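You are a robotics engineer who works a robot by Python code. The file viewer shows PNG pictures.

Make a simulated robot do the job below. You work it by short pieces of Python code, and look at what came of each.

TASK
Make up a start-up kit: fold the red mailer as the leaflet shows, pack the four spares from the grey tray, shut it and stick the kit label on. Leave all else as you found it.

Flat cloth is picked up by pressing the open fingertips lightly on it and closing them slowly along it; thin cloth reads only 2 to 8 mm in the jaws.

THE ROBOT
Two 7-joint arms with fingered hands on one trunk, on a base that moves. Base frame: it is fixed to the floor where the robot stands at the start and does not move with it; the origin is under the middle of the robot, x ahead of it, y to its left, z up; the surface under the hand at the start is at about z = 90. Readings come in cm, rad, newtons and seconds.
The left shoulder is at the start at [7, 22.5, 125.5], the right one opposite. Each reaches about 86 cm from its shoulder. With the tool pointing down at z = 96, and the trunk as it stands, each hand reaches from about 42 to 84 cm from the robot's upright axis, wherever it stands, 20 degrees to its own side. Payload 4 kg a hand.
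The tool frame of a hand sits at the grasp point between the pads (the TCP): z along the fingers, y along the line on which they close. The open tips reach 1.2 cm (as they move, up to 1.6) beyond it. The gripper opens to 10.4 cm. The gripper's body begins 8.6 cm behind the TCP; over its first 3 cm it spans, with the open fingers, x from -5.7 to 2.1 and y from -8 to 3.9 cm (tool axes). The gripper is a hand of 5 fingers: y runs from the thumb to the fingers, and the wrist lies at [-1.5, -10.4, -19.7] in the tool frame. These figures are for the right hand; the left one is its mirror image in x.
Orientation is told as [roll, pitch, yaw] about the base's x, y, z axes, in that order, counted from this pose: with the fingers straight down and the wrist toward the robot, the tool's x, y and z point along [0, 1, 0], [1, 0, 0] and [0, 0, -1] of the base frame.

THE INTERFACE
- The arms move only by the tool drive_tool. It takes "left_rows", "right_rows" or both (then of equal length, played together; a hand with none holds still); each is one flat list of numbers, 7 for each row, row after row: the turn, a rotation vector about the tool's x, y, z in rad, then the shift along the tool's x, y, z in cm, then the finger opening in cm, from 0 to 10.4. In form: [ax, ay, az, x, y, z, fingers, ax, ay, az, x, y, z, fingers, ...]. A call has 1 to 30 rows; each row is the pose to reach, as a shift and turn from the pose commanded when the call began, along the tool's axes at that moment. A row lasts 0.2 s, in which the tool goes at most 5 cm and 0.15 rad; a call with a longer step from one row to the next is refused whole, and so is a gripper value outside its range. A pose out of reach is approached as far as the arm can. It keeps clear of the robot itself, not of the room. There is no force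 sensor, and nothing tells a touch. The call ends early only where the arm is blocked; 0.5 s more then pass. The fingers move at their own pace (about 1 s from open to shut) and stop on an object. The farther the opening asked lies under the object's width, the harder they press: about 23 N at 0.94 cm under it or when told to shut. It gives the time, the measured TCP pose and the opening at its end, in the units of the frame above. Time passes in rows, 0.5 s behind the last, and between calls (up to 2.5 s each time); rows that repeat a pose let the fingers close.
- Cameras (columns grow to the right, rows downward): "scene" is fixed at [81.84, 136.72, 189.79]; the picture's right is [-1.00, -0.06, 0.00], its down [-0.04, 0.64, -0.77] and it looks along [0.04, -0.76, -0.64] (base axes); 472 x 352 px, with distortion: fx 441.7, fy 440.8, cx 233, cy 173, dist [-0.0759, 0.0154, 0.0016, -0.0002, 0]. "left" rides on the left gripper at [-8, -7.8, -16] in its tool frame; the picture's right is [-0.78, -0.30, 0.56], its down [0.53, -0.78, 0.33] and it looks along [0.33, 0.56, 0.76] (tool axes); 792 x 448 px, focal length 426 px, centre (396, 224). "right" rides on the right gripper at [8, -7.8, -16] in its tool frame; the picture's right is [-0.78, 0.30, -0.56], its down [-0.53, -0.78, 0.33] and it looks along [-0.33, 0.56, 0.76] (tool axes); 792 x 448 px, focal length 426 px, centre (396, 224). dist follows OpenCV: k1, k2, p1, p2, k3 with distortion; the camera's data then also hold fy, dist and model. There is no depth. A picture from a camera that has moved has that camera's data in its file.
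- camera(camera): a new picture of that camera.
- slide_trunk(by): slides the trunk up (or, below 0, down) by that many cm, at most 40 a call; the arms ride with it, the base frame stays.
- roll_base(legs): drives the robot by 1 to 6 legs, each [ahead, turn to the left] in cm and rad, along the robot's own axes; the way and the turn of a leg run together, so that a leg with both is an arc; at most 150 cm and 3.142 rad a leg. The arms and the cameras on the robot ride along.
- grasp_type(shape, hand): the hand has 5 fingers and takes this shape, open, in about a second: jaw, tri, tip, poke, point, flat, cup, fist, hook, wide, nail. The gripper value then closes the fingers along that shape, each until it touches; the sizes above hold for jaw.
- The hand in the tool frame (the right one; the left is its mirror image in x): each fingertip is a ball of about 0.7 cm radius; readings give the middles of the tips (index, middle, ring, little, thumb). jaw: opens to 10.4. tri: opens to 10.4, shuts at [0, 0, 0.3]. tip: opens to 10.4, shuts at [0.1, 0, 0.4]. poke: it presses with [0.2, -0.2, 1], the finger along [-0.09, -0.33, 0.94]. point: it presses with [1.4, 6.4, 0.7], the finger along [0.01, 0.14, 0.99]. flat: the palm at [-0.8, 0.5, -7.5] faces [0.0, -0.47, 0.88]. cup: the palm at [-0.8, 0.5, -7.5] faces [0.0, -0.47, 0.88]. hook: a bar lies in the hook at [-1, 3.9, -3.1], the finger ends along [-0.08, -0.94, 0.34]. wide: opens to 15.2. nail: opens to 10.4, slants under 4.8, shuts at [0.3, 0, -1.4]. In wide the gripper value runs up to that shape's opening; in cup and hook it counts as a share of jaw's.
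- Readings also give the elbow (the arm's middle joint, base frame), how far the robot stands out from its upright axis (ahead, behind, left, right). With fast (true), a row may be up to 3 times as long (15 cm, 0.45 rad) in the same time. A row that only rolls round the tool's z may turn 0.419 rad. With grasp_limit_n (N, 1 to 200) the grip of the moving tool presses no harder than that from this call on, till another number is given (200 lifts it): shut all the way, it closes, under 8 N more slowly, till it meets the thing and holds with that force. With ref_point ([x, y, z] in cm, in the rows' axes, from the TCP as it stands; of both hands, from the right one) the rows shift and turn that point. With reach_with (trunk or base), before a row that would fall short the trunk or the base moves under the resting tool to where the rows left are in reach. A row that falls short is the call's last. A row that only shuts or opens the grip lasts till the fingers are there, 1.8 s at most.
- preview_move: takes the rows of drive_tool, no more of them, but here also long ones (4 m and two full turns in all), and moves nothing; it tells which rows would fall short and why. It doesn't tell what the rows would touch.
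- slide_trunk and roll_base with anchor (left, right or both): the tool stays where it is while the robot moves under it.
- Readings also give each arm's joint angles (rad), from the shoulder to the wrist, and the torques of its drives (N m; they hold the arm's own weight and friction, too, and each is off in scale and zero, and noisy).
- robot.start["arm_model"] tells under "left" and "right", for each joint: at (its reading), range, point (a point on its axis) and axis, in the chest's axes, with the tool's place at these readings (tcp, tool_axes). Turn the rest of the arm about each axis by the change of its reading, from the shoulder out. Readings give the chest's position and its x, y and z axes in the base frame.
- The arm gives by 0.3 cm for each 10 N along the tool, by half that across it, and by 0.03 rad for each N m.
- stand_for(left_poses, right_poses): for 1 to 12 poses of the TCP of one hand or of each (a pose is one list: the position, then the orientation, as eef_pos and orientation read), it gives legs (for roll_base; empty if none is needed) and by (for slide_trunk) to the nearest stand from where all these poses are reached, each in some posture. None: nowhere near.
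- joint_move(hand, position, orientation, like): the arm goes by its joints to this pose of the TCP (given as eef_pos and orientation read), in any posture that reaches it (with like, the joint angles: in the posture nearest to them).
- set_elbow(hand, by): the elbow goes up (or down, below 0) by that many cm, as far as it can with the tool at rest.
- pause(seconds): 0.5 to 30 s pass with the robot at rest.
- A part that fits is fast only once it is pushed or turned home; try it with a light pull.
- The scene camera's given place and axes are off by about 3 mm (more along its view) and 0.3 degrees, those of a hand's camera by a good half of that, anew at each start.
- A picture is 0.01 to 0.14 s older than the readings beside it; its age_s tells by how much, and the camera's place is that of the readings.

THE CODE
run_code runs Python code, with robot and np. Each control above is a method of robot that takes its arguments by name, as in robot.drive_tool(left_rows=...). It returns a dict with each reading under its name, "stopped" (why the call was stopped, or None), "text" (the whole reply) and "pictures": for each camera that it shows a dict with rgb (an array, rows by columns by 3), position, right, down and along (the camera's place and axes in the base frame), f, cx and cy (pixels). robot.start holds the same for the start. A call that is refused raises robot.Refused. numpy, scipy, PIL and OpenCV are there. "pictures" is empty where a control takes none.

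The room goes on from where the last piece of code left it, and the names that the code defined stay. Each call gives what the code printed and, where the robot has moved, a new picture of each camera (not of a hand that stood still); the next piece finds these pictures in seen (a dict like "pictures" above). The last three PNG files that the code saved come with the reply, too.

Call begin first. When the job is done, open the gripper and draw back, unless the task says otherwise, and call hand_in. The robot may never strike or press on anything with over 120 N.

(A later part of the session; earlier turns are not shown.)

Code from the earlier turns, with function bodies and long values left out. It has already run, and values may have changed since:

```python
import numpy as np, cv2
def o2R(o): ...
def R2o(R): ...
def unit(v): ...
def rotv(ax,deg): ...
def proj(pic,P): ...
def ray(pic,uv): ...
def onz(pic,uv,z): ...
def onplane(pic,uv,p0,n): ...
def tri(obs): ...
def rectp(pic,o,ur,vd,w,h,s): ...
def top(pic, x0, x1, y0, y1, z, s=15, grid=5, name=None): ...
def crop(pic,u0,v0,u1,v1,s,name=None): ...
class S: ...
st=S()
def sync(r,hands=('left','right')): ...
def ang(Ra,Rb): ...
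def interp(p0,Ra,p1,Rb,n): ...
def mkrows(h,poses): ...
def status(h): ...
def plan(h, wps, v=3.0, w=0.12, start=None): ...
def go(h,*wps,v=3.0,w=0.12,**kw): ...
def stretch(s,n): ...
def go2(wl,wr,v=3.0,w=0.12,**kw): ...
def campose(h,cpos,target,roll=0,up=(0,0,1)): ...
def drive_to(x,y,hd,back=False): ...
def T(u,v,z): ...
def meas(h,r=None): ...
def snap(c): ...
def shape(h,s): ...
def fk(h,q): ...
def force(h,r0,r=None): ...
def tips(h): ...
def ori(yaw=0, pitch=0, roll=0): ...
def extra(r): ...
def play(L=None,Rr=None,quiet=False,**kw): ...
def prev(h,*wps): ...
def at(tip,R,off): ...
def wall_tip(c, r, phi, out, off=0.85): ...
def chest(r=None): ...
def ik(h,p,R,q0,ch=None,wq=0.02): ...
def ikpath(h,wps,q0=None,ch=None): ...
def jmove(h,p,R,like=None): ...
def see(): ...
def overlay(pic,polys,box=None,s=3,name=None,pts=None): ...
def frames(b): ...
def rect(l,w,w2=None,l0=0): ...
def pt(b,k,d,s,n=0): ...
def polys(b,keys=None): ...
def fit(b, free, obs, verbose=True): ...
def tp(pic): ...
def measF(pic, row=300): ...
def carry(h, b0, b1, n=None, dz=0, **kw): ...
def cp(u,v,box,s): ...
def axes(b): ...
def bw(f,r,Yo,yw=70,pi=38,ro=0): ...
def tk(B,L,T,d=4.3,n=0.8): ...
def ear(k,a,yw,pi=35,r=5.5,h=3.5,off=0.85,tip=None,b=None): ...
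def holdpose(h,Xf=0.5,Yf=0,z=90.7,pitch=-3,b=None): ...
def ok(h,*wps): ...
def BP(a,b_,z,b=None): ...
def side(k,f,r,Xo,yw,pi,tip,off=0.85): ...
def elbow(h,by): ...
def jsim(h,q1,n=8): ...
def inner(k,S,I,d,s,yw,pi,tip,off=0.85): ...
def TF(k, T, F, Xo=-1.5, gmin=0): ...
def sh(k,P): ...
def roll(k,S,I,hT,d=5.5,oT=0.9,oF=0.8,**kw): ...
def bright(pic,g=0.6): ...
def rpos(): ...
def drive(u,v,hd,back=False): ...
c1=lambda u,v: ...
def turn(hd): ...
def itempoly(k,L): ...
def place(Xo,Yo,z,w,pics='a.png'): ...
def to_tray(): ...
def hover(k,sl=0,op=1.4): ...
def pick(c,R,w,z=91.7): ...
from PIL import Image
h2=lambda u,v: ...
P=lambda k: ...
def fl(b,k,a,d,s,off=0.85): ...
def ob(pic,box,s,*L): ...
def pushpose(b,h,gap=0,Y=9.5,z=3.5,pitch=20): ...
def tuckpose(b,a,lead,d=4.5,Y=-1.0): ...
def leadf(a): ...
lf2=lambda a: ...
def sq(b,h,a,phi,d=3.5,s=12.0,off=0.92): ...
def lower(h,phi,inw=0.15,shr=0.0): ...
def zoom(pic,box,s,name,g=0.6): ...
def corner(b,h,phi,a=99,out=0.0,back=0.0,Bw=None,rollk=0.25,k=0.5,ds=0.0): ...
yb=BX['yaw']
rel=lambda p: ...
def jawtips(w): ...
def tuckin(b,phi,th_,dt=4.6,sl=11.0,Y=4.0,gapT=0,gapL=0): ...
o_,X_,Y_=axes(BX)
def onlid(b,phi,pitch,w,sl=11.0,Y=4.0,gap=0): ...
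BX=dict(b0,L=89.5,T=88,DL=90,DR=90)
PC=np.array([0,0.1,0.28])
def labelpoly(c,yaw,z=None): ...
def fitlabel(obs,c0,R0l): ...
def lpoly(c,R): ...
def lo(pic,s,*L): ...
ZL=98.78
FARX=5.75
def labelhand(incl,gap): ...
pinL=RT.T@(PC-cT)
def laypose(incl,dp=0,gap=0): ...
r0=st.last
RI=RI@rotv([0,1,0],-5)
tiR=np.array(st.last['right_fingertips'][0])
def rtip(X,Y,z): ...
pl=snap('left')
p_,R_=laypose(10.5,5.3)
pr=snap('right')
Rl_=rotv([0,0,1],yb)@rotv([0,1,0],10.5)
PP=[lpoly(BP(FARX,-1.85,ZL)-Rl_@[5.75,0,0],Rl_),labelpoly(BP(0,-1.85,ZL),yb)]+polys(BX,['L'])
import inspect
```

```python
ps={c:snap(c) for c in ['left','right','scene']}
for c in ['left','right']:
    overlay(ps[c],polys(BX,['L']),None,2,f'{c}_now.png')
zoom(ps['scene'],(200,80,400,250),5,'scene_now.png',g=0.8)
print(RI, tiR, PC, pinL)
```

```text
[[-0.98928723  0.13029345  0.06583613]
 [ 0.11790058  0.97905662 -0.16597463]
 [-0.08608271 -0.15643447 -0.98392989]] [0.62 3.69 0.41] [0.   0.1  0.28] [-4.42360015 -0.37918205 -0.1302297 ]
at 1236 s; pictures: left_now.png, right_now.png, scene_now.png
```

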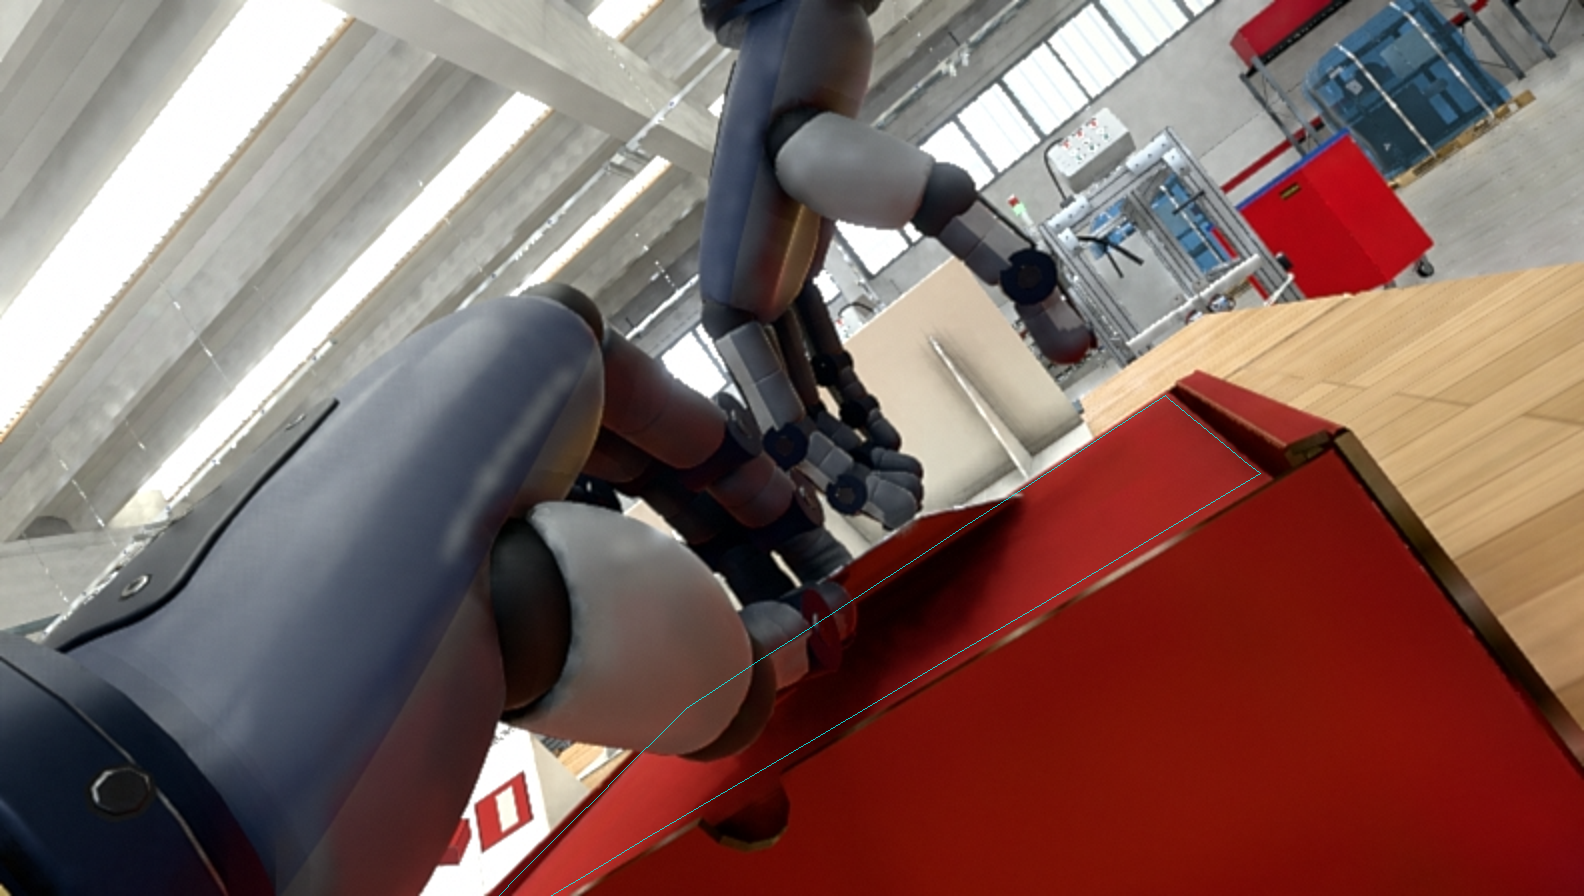

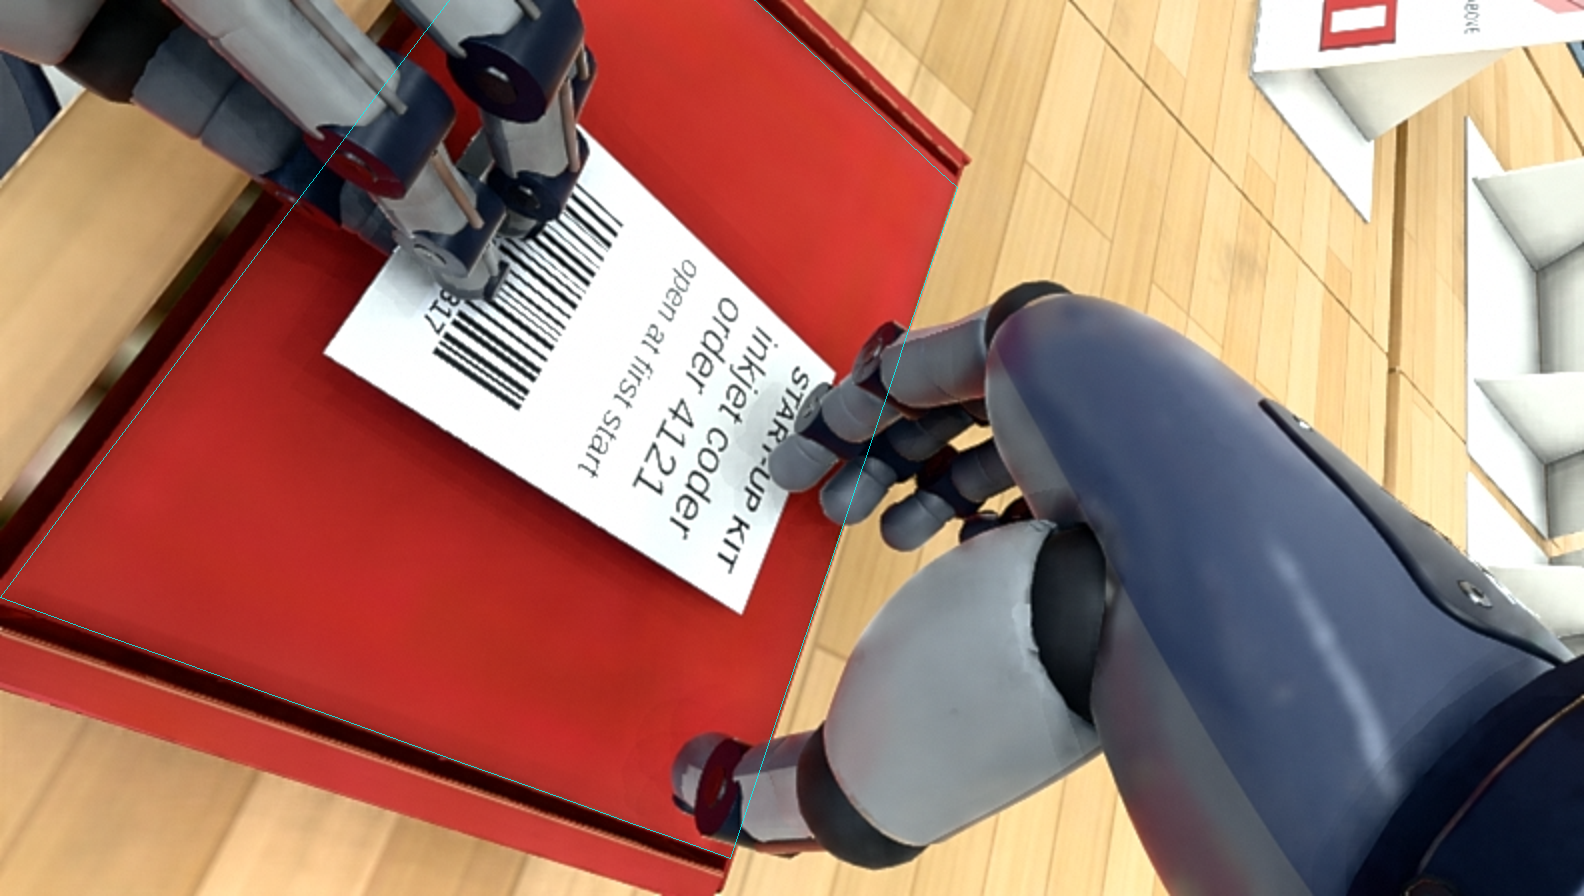

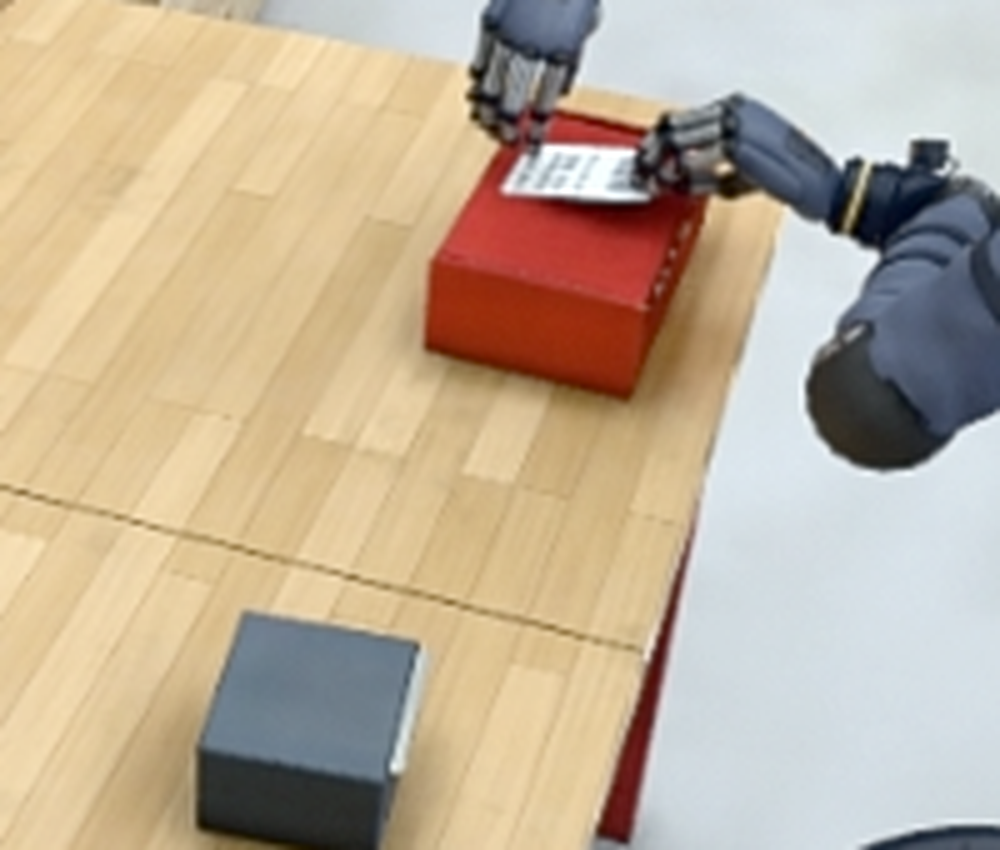

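```python
r0=st.last
for z in [100.1,99.8,99.6]:
    p,R=rtip(4.5,-2.3,z)
    go('right',(p,R,None),v=0.3,quiet=True)
    print(z,'F',np.round(force('right',r0),1),'FL',np.round(force('left',r0),1),'tips',np.round(tips('right')[:2],2).tolist(), status('left'))
```

```text
100.1 F [-0.  -0.2  1.4] FL [-1.6  0.3  0.2] tips [[62.97, 8.44, 100.08], [64.66, 8.2, 100.16]] left pos [ 53.6    8.88 100.59] err [-0.   -0.06  0.02] rot 0.006 w 0.36
99.8 F [-1.8 -1.5  2.6] FL [-1.8 -0.5  0.3] tips [[63.11, 8.35, 99.83], [64.8, 8.11, 99.91]] left pos [ 53.61   8.89 100.61] err [ 0.   -0.06  0.04] rot 0.007 w 0.36
99.6 F [-1.3 -1.1  4.4] FL [-1.8  0.2  0.7] tips [[63.13, 8.37, 99.78], [64.82, 8.13, 99.87]] left pos [ 53.6    8.89 100.61] err [-0.01 -0.05  0.04] rot 0.007 w 0.36
at 1238 s; pictures: scene, right
```

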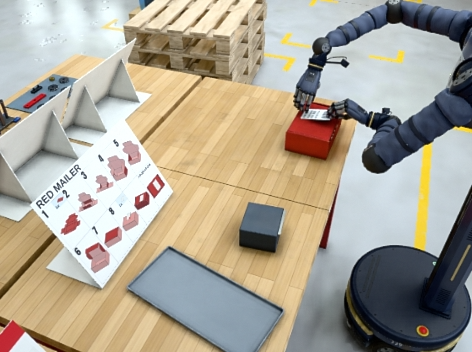

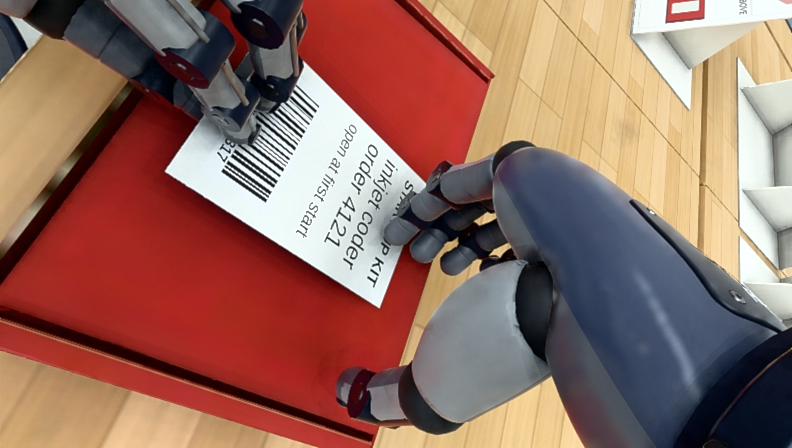

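```python
pL,RL=[a.copy() for a in st.cmd['left'][:2]]
go('left',(pL+RL[:,1]*0.45,RL,1.2,2),(pL+RL[:,1]*0.95,RL,2.2,2),v=0.3,quiet=True)
print(status('left')); print(np.round(tips('left'),2)); print(np.round(tips('right')[:2],2)); print(np.round(force('right',r0),1))
pr=snap('right'); overlay(pr,polys(BX,['L'])+[labelpoly(BP(0,-1.85,ZL),yb)],(100,0,560,400),3,'r.png')
```

```text
left pos [ 54.12   9.03 101.32] err [-0.    0.15 -0.05] rot 0.005 w 2.55
[[ 55.25   8.37 102.63]
 [ 55.52  10.01 102.66]
 [ 55.31  11.53 103.04]
 [ 54.41  13.14 103.82]
 [ 53.04   9.15  99.32]]
[[62.98  8.39 99.82]
 [64.68  8.15 99.9 ]]
[-2.1 -1.2  4.2]
at 1239 s; pictures: scene, left, r.png
```

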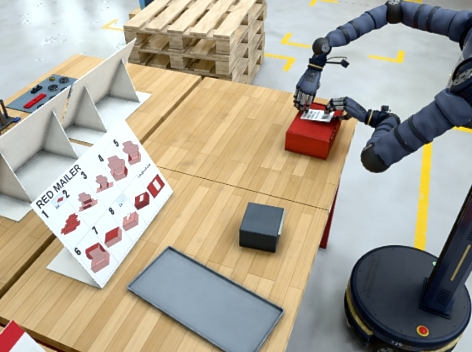

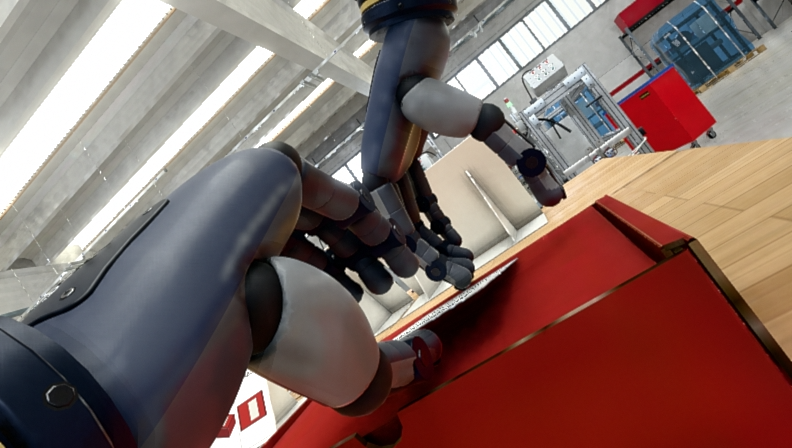

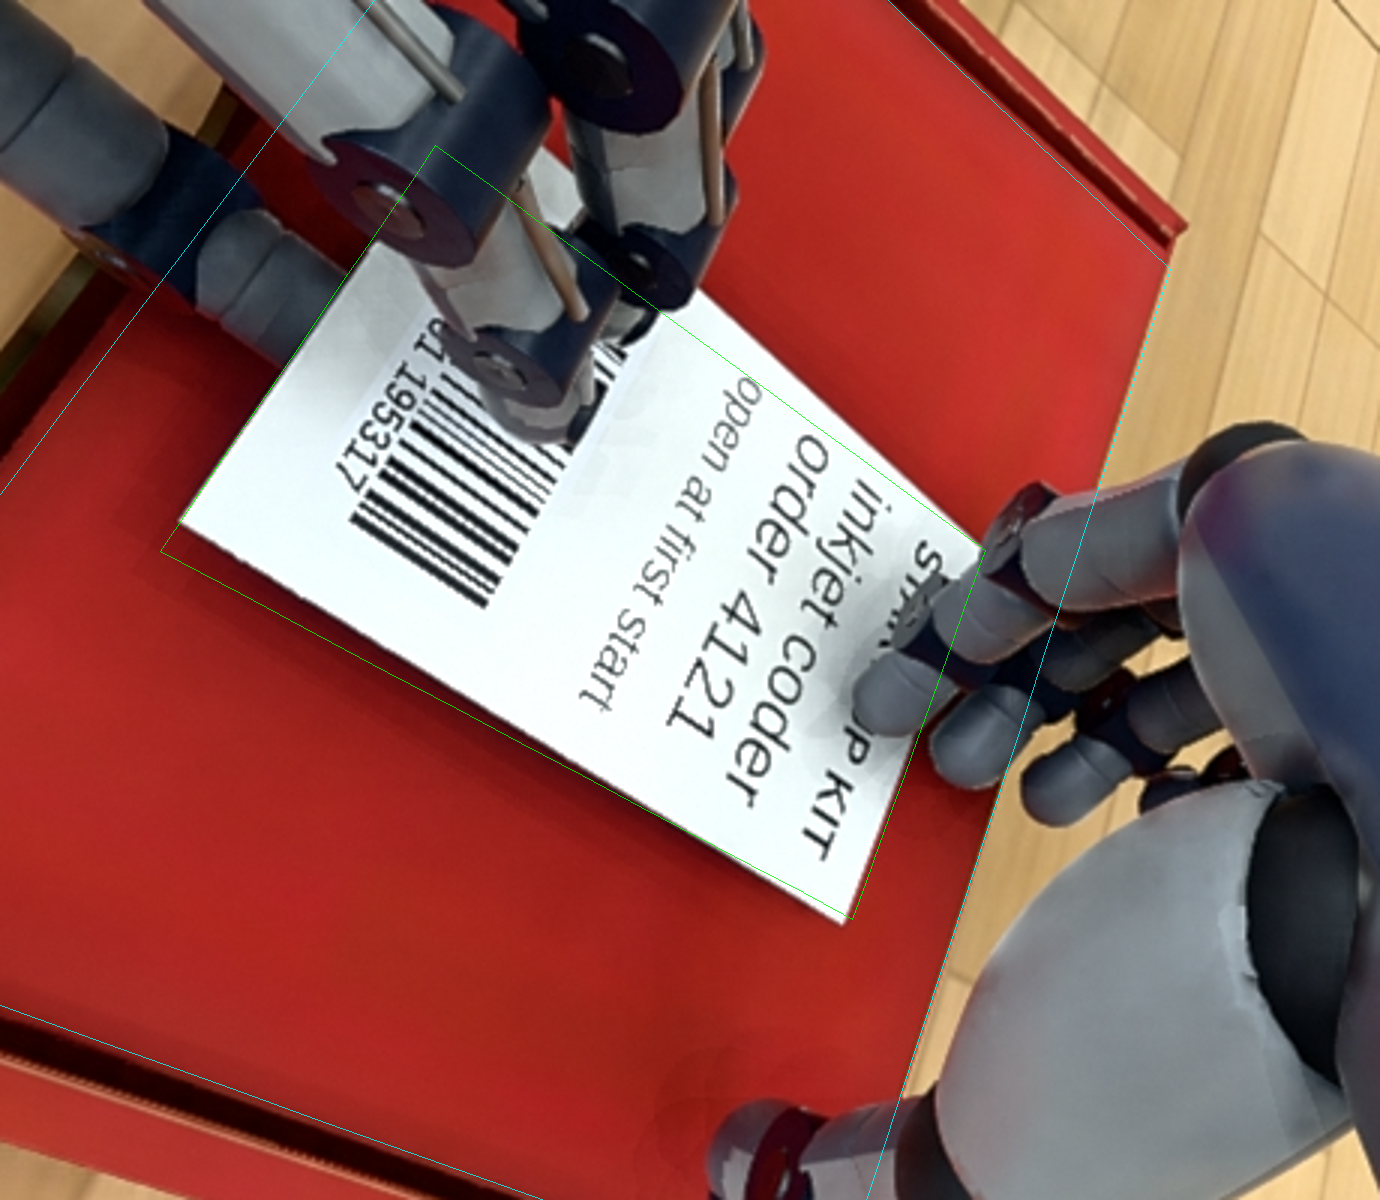

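```python
pL,RL=[a.copy() for a in st.cmd['left'][:2]]
go('left',(pL+[0,0,0.55],RL,None),v=0.3,quiet=True)
print(np.round(tips('left')[4],2), np.round(force('left',r0),1))
for d in [0.6,1.2]:
    go('left',(pL+[0,0,0.55]-X_*d,RL,None),v=0.25,quiet=True)
    print(d,np.round(tips('left')[4],2), np.round(force('left',r0),1),np.round(force('right',r0),1),np.round(tips('right')[0],2))
pr=snap('right'); overlay(pr,polys(BX,['L'])+[labelpoly(BP(0,-1.85,ZL),yb)],(100,0,560,400),3,'r.png')
```

```text
[ 53.16   9.01 100.15] [-1.5 -0.7 -1.3]
0.6 [ 52.9    9.18 100.08] [-2.5  0.9 -0.3] [-0.2 -0.5  3.9] [62.99  8.39 99.75]
1.2 [ 52.01   9.16 100.1 ] [-0.9 -1.1 -0.4] [-0.6 -1.2  0.4] [63.05  8.42 99.6 ]
at 1242 s; pictures: scene, left, r.png
```

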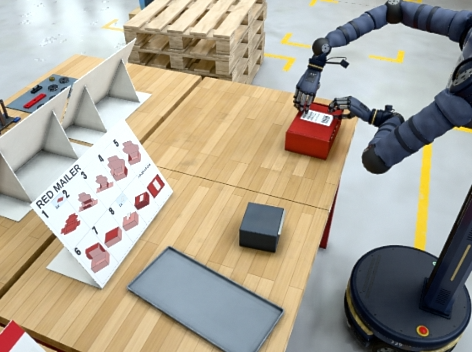

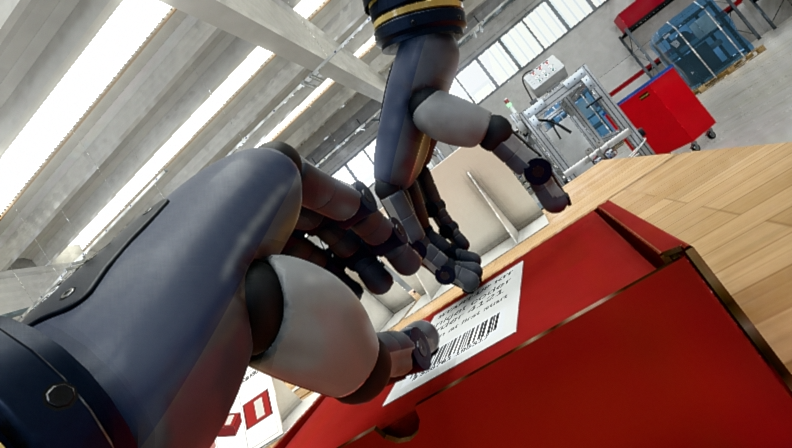

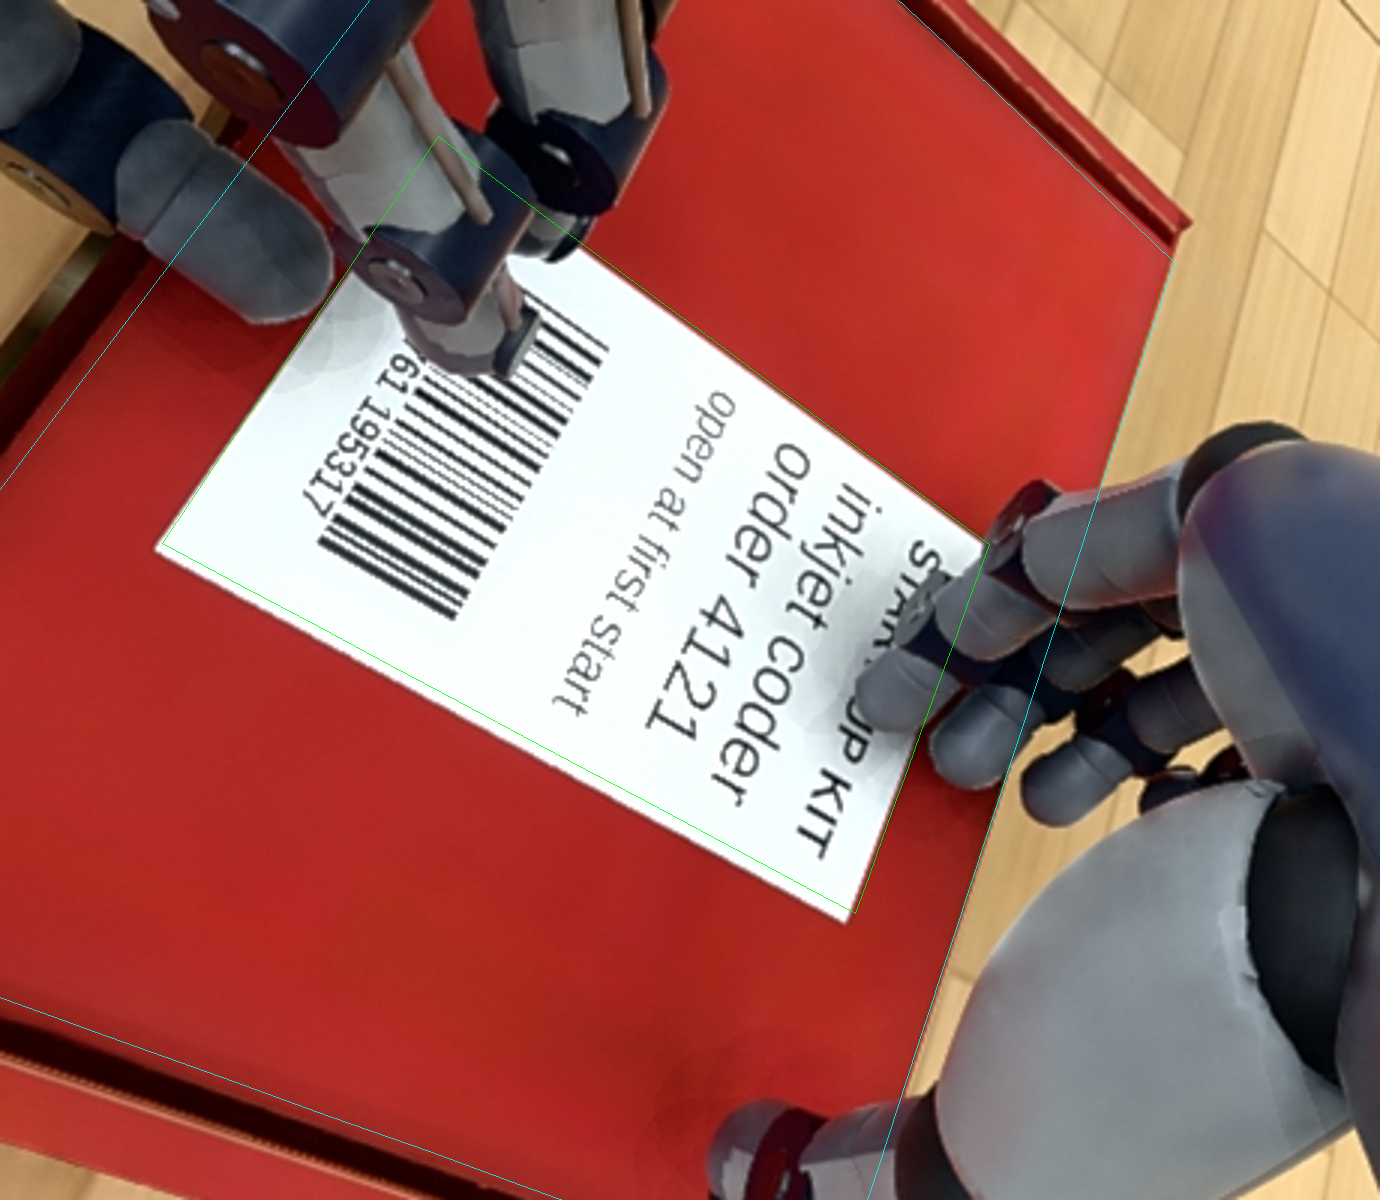

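```python
pL,RL=[a.copy() for a in st.cmd['left'][:2]]
go('left',(pL+[0,0,2.0]-X_*1,RL,None),(pL+[0,0,6]-X_*4+Y_*2,RL,None),v=1.0,quiet=True)
print(status('left'))
p,R=rtip(4.5,-2.3,100.0); go('right',(p,R,None),v=0.3,quiet=True); r0=st.last
for z in [99.5,99.3,99.1,98.9]:
    p,R=rtip(4.5,-2.3,z)
    go('right',(p,R,None),v=0.3,quiet=True)
    F=force('right',r0)
    print(z,'F',np.round(F,1),'tips',np.round(tips('right')[:2],2).tolist())
    if F[2]>10: break
```

```text
left pos [ 49.02  11.29 107.93] err [0.   0.17 0.01] rot 0.003 w 2.11
99.5 F [-0.8 -1.4  1.8] tips [[63.18, 8.44, 99.48], [64.89, 8.15, 99.56]]
99.3 F [1.1 0.  2.8] tips [[63.1, 8.44, 99.31], [64.81, 8.14, 99.38]]
99.1 F [ 1.4 -0.3  6.6] tips [[63.05, 8.32, 99.35], [64.76, 8.19, 99.36]]
98.9 F [-0.2 -0.6  9.4] tips [[62.98, 8.33, 99.38], [64.72, 8.26, 99.48]]
at 1247 s; pictures: scene, left
```

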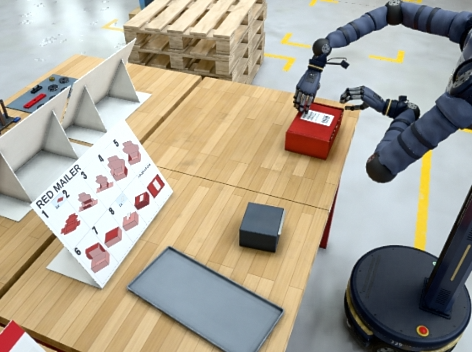

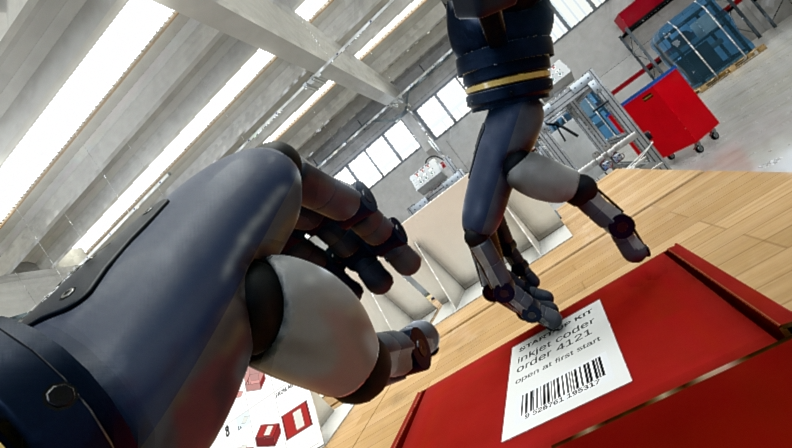

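```python
robot.pause(seconds=0.5)
p,R=rtip(4.5,-2.3,101.0); go('right',(p,R,None),v=0.5,quiet=True)
pL2=st.cmd['left'][0]+np.array([-2,10,5])
print(ok('left',(pL2,RL,None)))
go('left',(pL2,RL,None),v=2,quiet=True); print(status('left'))
def press(X,Y,Ft=10,zmin=98.3,hold=0.6):
    p,R=rtip(X,Y,100.8); go('right',(p,R,None),v=1.5,quiet=True)
    p,R=rtip(X,Y,100.0); go('right',(p,R,None,2),v=0.5,quiet=True); r0=st.last
    z=99.2; out=[]
    while z>=zmin-1e-6:
        p,R=rtip(X,Y,z); go('right',(p,R,None),v=0.3,quiet=True)
        F=force('right',r0); t=tips('right')
        out.append((round(z,2),np.round(F,1).tolist(),round(t[0,2],2),round(t[1,2],2)))
        if F[2]>Ft: break
        z-=0.25
    print((X,Y),out)
    robot.pause(seconds=hold)
    p,R=rtip(X,Y,100.8); go('right',(p,R,None),v=0.6,quiet=True)
press(-0.6,-1.85)
pr=snap('right'); overlay(pr,polys(BX,['L'])+[labelpoly(BP(0,-1.85,ZL),yb)],None,2,'r.png')
```

```text
None
left pos [ 47.06  21.24 113.03] err [0.05 0.12 0.11] rot 0.003 w 2.11
(-0.6, -1.85) [(99.2, [-0.0, 0.3, 2.0], np.float64(99.31), np.float64(99.36)), (98.95, [-0.3, 0.5, 5.1], np.float64(99.31), np.float64(99.35)), (98.7, [-0.5, 0.7, 9.1], np.float64(99.07), np.float64(99.11)), (98.45, [-0.8, -0.1, 13.8], np.float64(99.3), np.float64(99.35))]
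at 1258 s; pictures: scene, right, left, r.png
```

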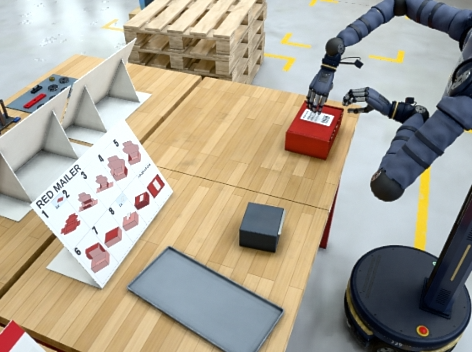

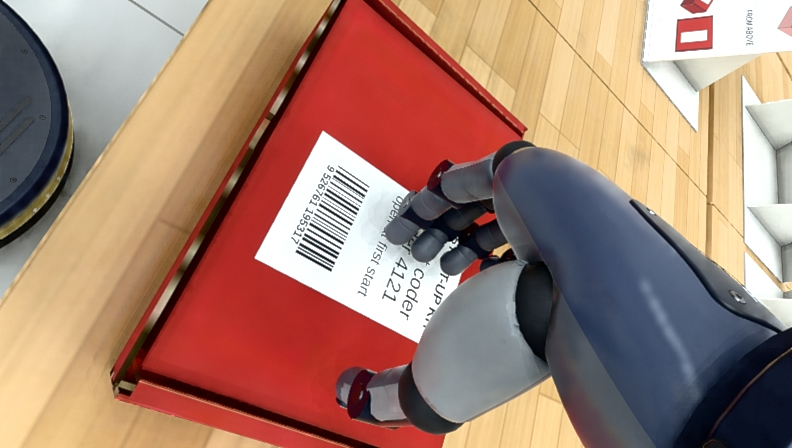

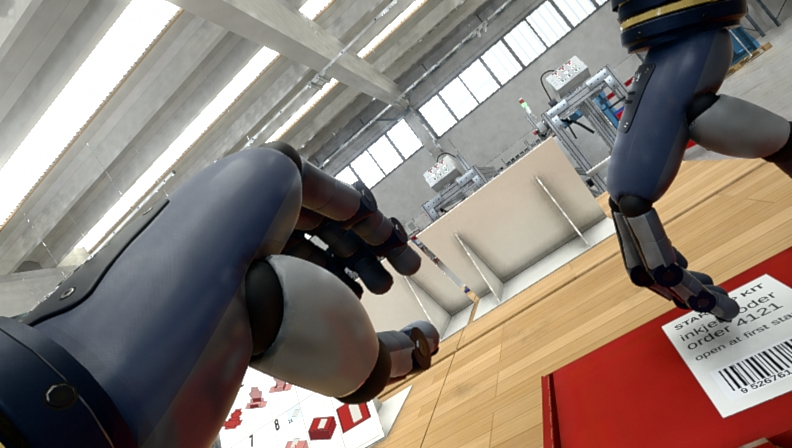

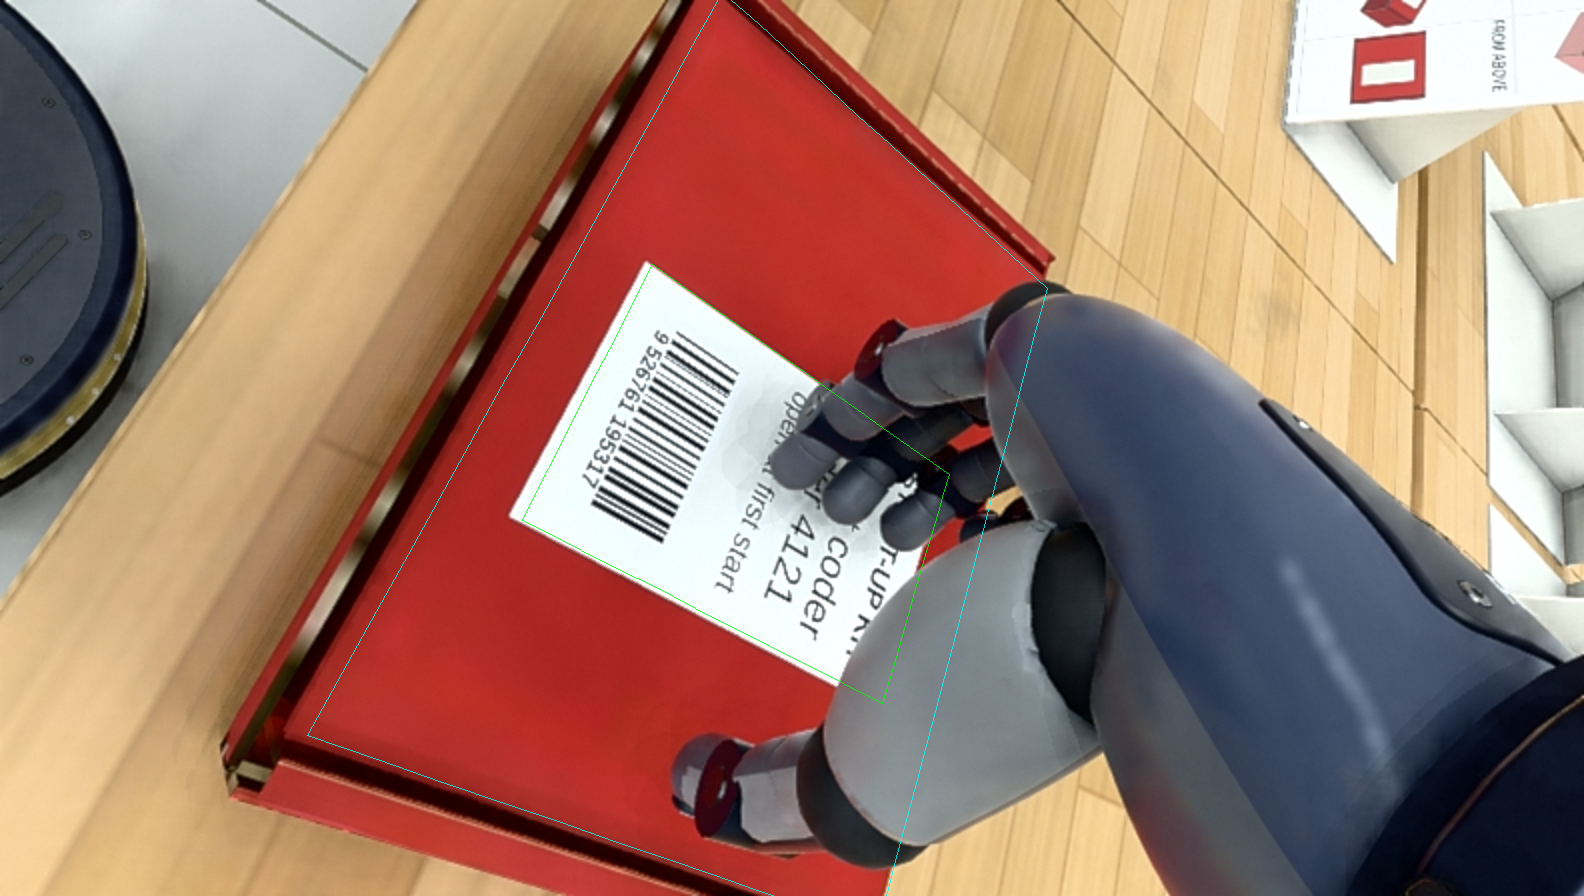

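```python
for X,Y in [(-4.7,-1.85),(-4.7,0.8),(-4.7,-4.4),(-0.8,-4.4),(-0.8,0.8),(3.2,0.8),(3.2,-4.4),(3.0,-1.85)]:
    press(X,Y,Ft=8,zmin=98.4,hold=0.5)
p,R=rtip(0,-1.85,104); go('right',(p,R,None),v=1.5,quiet=True)
pr=snap('right'); overlay(pr,polys(BX,['L'])+[labelpoly(BP(0,-1.85,ZL),yb)],None,2,'r.png')
```

```text
(-4.7, -1.85) [(99.2, [-1.2, -0.4, 2.2], np.float64(99.19), np.float64(99.24)), (98.95, [-1.8, 0.4, 5.0], np.float64(99.17), np.float64(99.23)), (98.7, [0.4, 0.7, 8.5], np.float64(98.94), np.float64(98.98))]
(-4.7, 0.8) [(99.2, [-0.1, 0.2, 0.8], np.float64(99.05), np.float64(99.1)), (98.95, [-0.9, -1.1, 5.1], np.float64(99.14), np.float64(99.17)), (98.7, [2.4, 1.2, 6.2], np.float64(99.03), np.float64(99.07)), (98.45, [0.6, 0.4, 9.9], np.float64(99.04), np.float64(99.02))]
(-4.7, -4.4) [(99.2, [-0.4, 0.2, -0.1], np.float64(99.08), np.float64(99.18)), (98.95, [0.6, 1.3, 5.4], np.float64(99.03), np.float64(99.13)), (98.7, [0.0, 1.3, 8.1], np.float64(99.03), np.float64(99.12))]
(-0.8, -4.4) [(99.2, [-0.1, 0.7, 2.7], np.float64(99.1), np.float64(99.2)), (98.95, [-1.2, -0.4, 6.5], np.float64(99.07), np.float64(99.17)), (98.7, [1.0, 1.5, 9.9], np.float64(99.38), np.float64(99.31))]
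(-0.8, 0.8) [(99.2, [0.8, 0.6, 1.7], np.float64(99.18), np.float64(99.31)), (98.95, [0.2, 1.6, 6.5], np.float64(99.09), np.float64(99.18)), (98.7, [0.3, 1.5, 11.6], np.float64(99.22), np.float64(99.29))]
(3.2, 0.8) [(99.2, [-0.1, 0.8, 2.7], np.float64(99.38), np.float64(99.4)), (98.95, [0.2, 1.5, 6.5], np.float64(99.23), np.float64(99.32)), (98.7, [0.5, 1.1, 9.9], np.float64(99.41), np.float64(99.39))]
(3.2, -4.4) [(99.2, [-0.4, 0.5, 4.0], np.float64(99.27), np.float64(99.36)), (98.95, [0.6, 1.3, 7.8], np.float64(99.37), np.float64(99.33)), (98.7, [0.2, 1.4, 12.5], np.float64(99.29), np.float64(99.37))]
(3.0, -1.85) [(99.2, [-1.7, -0.1, 5.5], np.float64(99.38), np.float64(99.36)), (98.95, [-2.0, -0.3, 9.2], np.float64(99.24), np.float64(99.33))]
at 1305 s; pictures: scene, right, r.png
```

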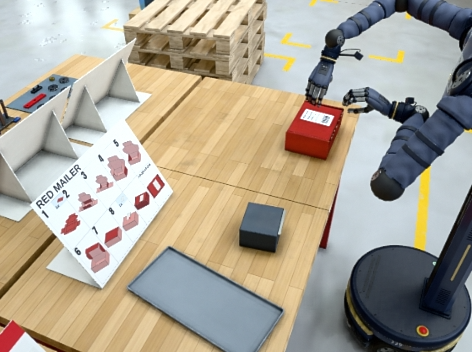

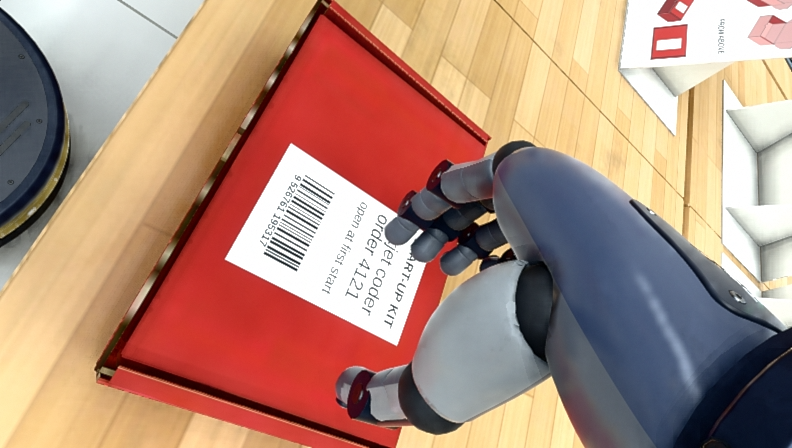

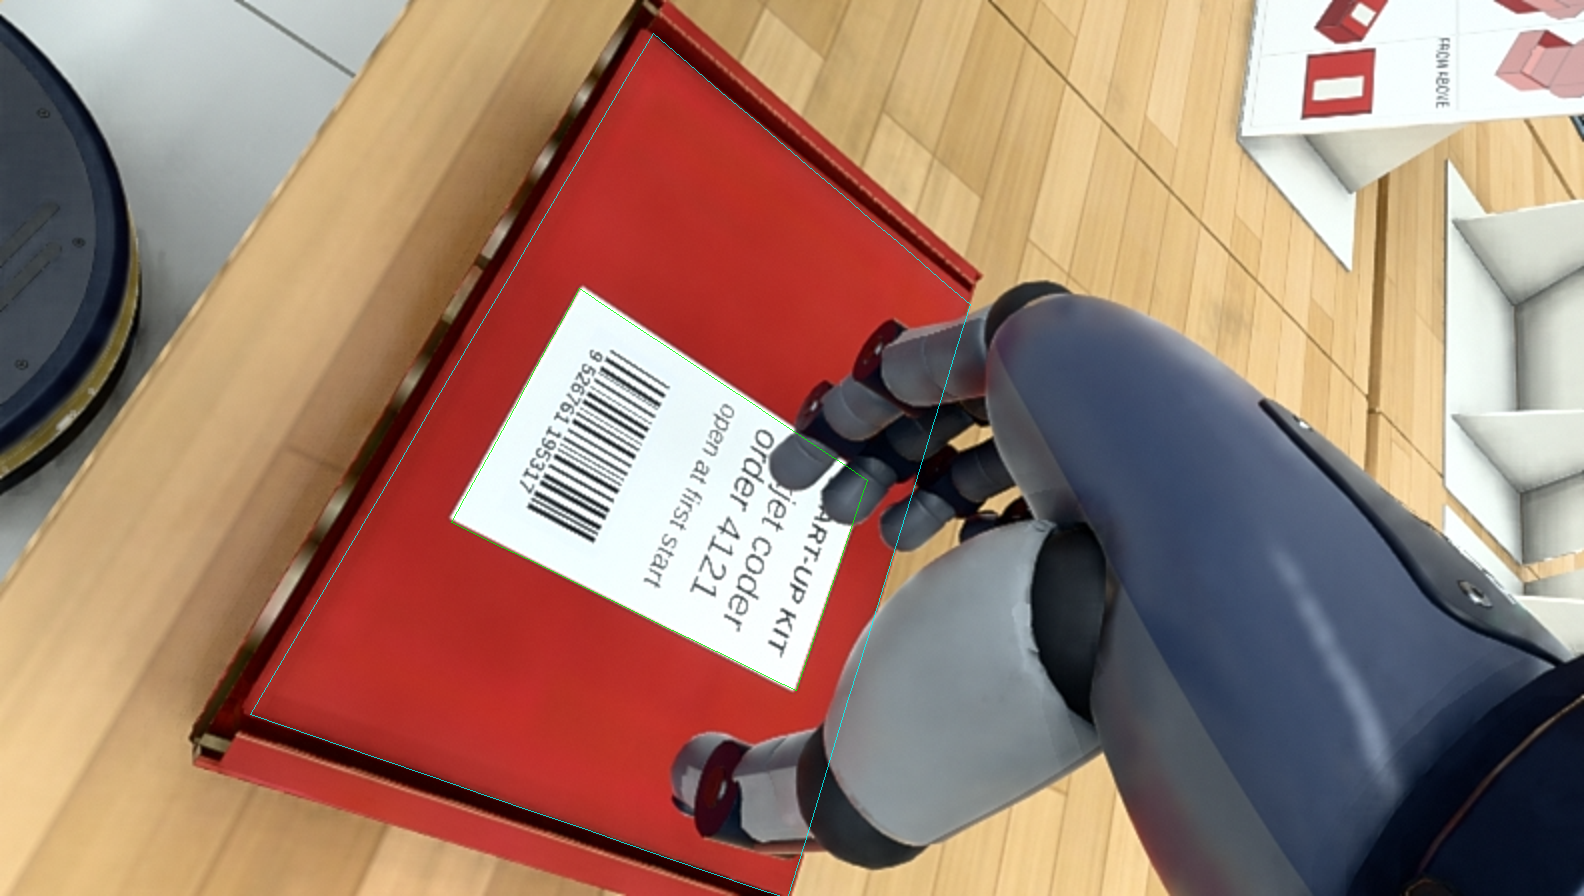

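```python
import os,glob
print(sorted(glob.glob('*.png'),key=os.path.getmtime)[:200])
prA=pr
p,R=rtip(-1.0,-1.85,100.0); go('right',(p,R,None,2),v=1,quiet=True); r0=st.last
p,R=rtip(-1.0,-1.85,99.1); go('right',(p,R,None),v=0.3,quiet=True); print(np.round(force('right',r0),1))
pa=snap('right'); la=snap('left')
p,R=rtip(-1.0,-1.35,99.1); go('right',(p,R,None),v=0.15,quiet=True); print(np.round(force('right',r0),1),np.round(tips('right')[0],2))
pb=snap('right'); lb=snap('left')
p,R=rtip(-1.0,-1.35,100.8); go('right',(p,R,None),v=0.5,quiet=True)
p,R=rtip(0,-1.85,104); go('right',(p,R,None),v=1.5,quiet=True)
prB=snap('right'); overlay(prB,polys(BX,['L'])+[labelpoly(BP(0,-1.85,ZL),yb)],None,2,'r.png')
d=np.abs(la['rgb'].astype(int)-lb['rgb'].astype(int)).clip(0,85)*3
Image.fromarray(np.vstack([la['rgb'][200:,500:],lb['rgb'][200:,500:],d[200:,500:].astype(np.uint8)])).resize((292*2,248*6)).save('d.png')
```

```text
['s2.png', 'l.png', 's.png', 'c.png', 'b.png', 'a.png', 'left_now.png', 'right_now.png', 'scene_now.png', 'r.png']
[0.7 0.4 3.7]
[ 0.6 -1.3  3.4] [57.68  9.56 99.18]
at 1311 s; pictures: scene, r.png, d.png
```

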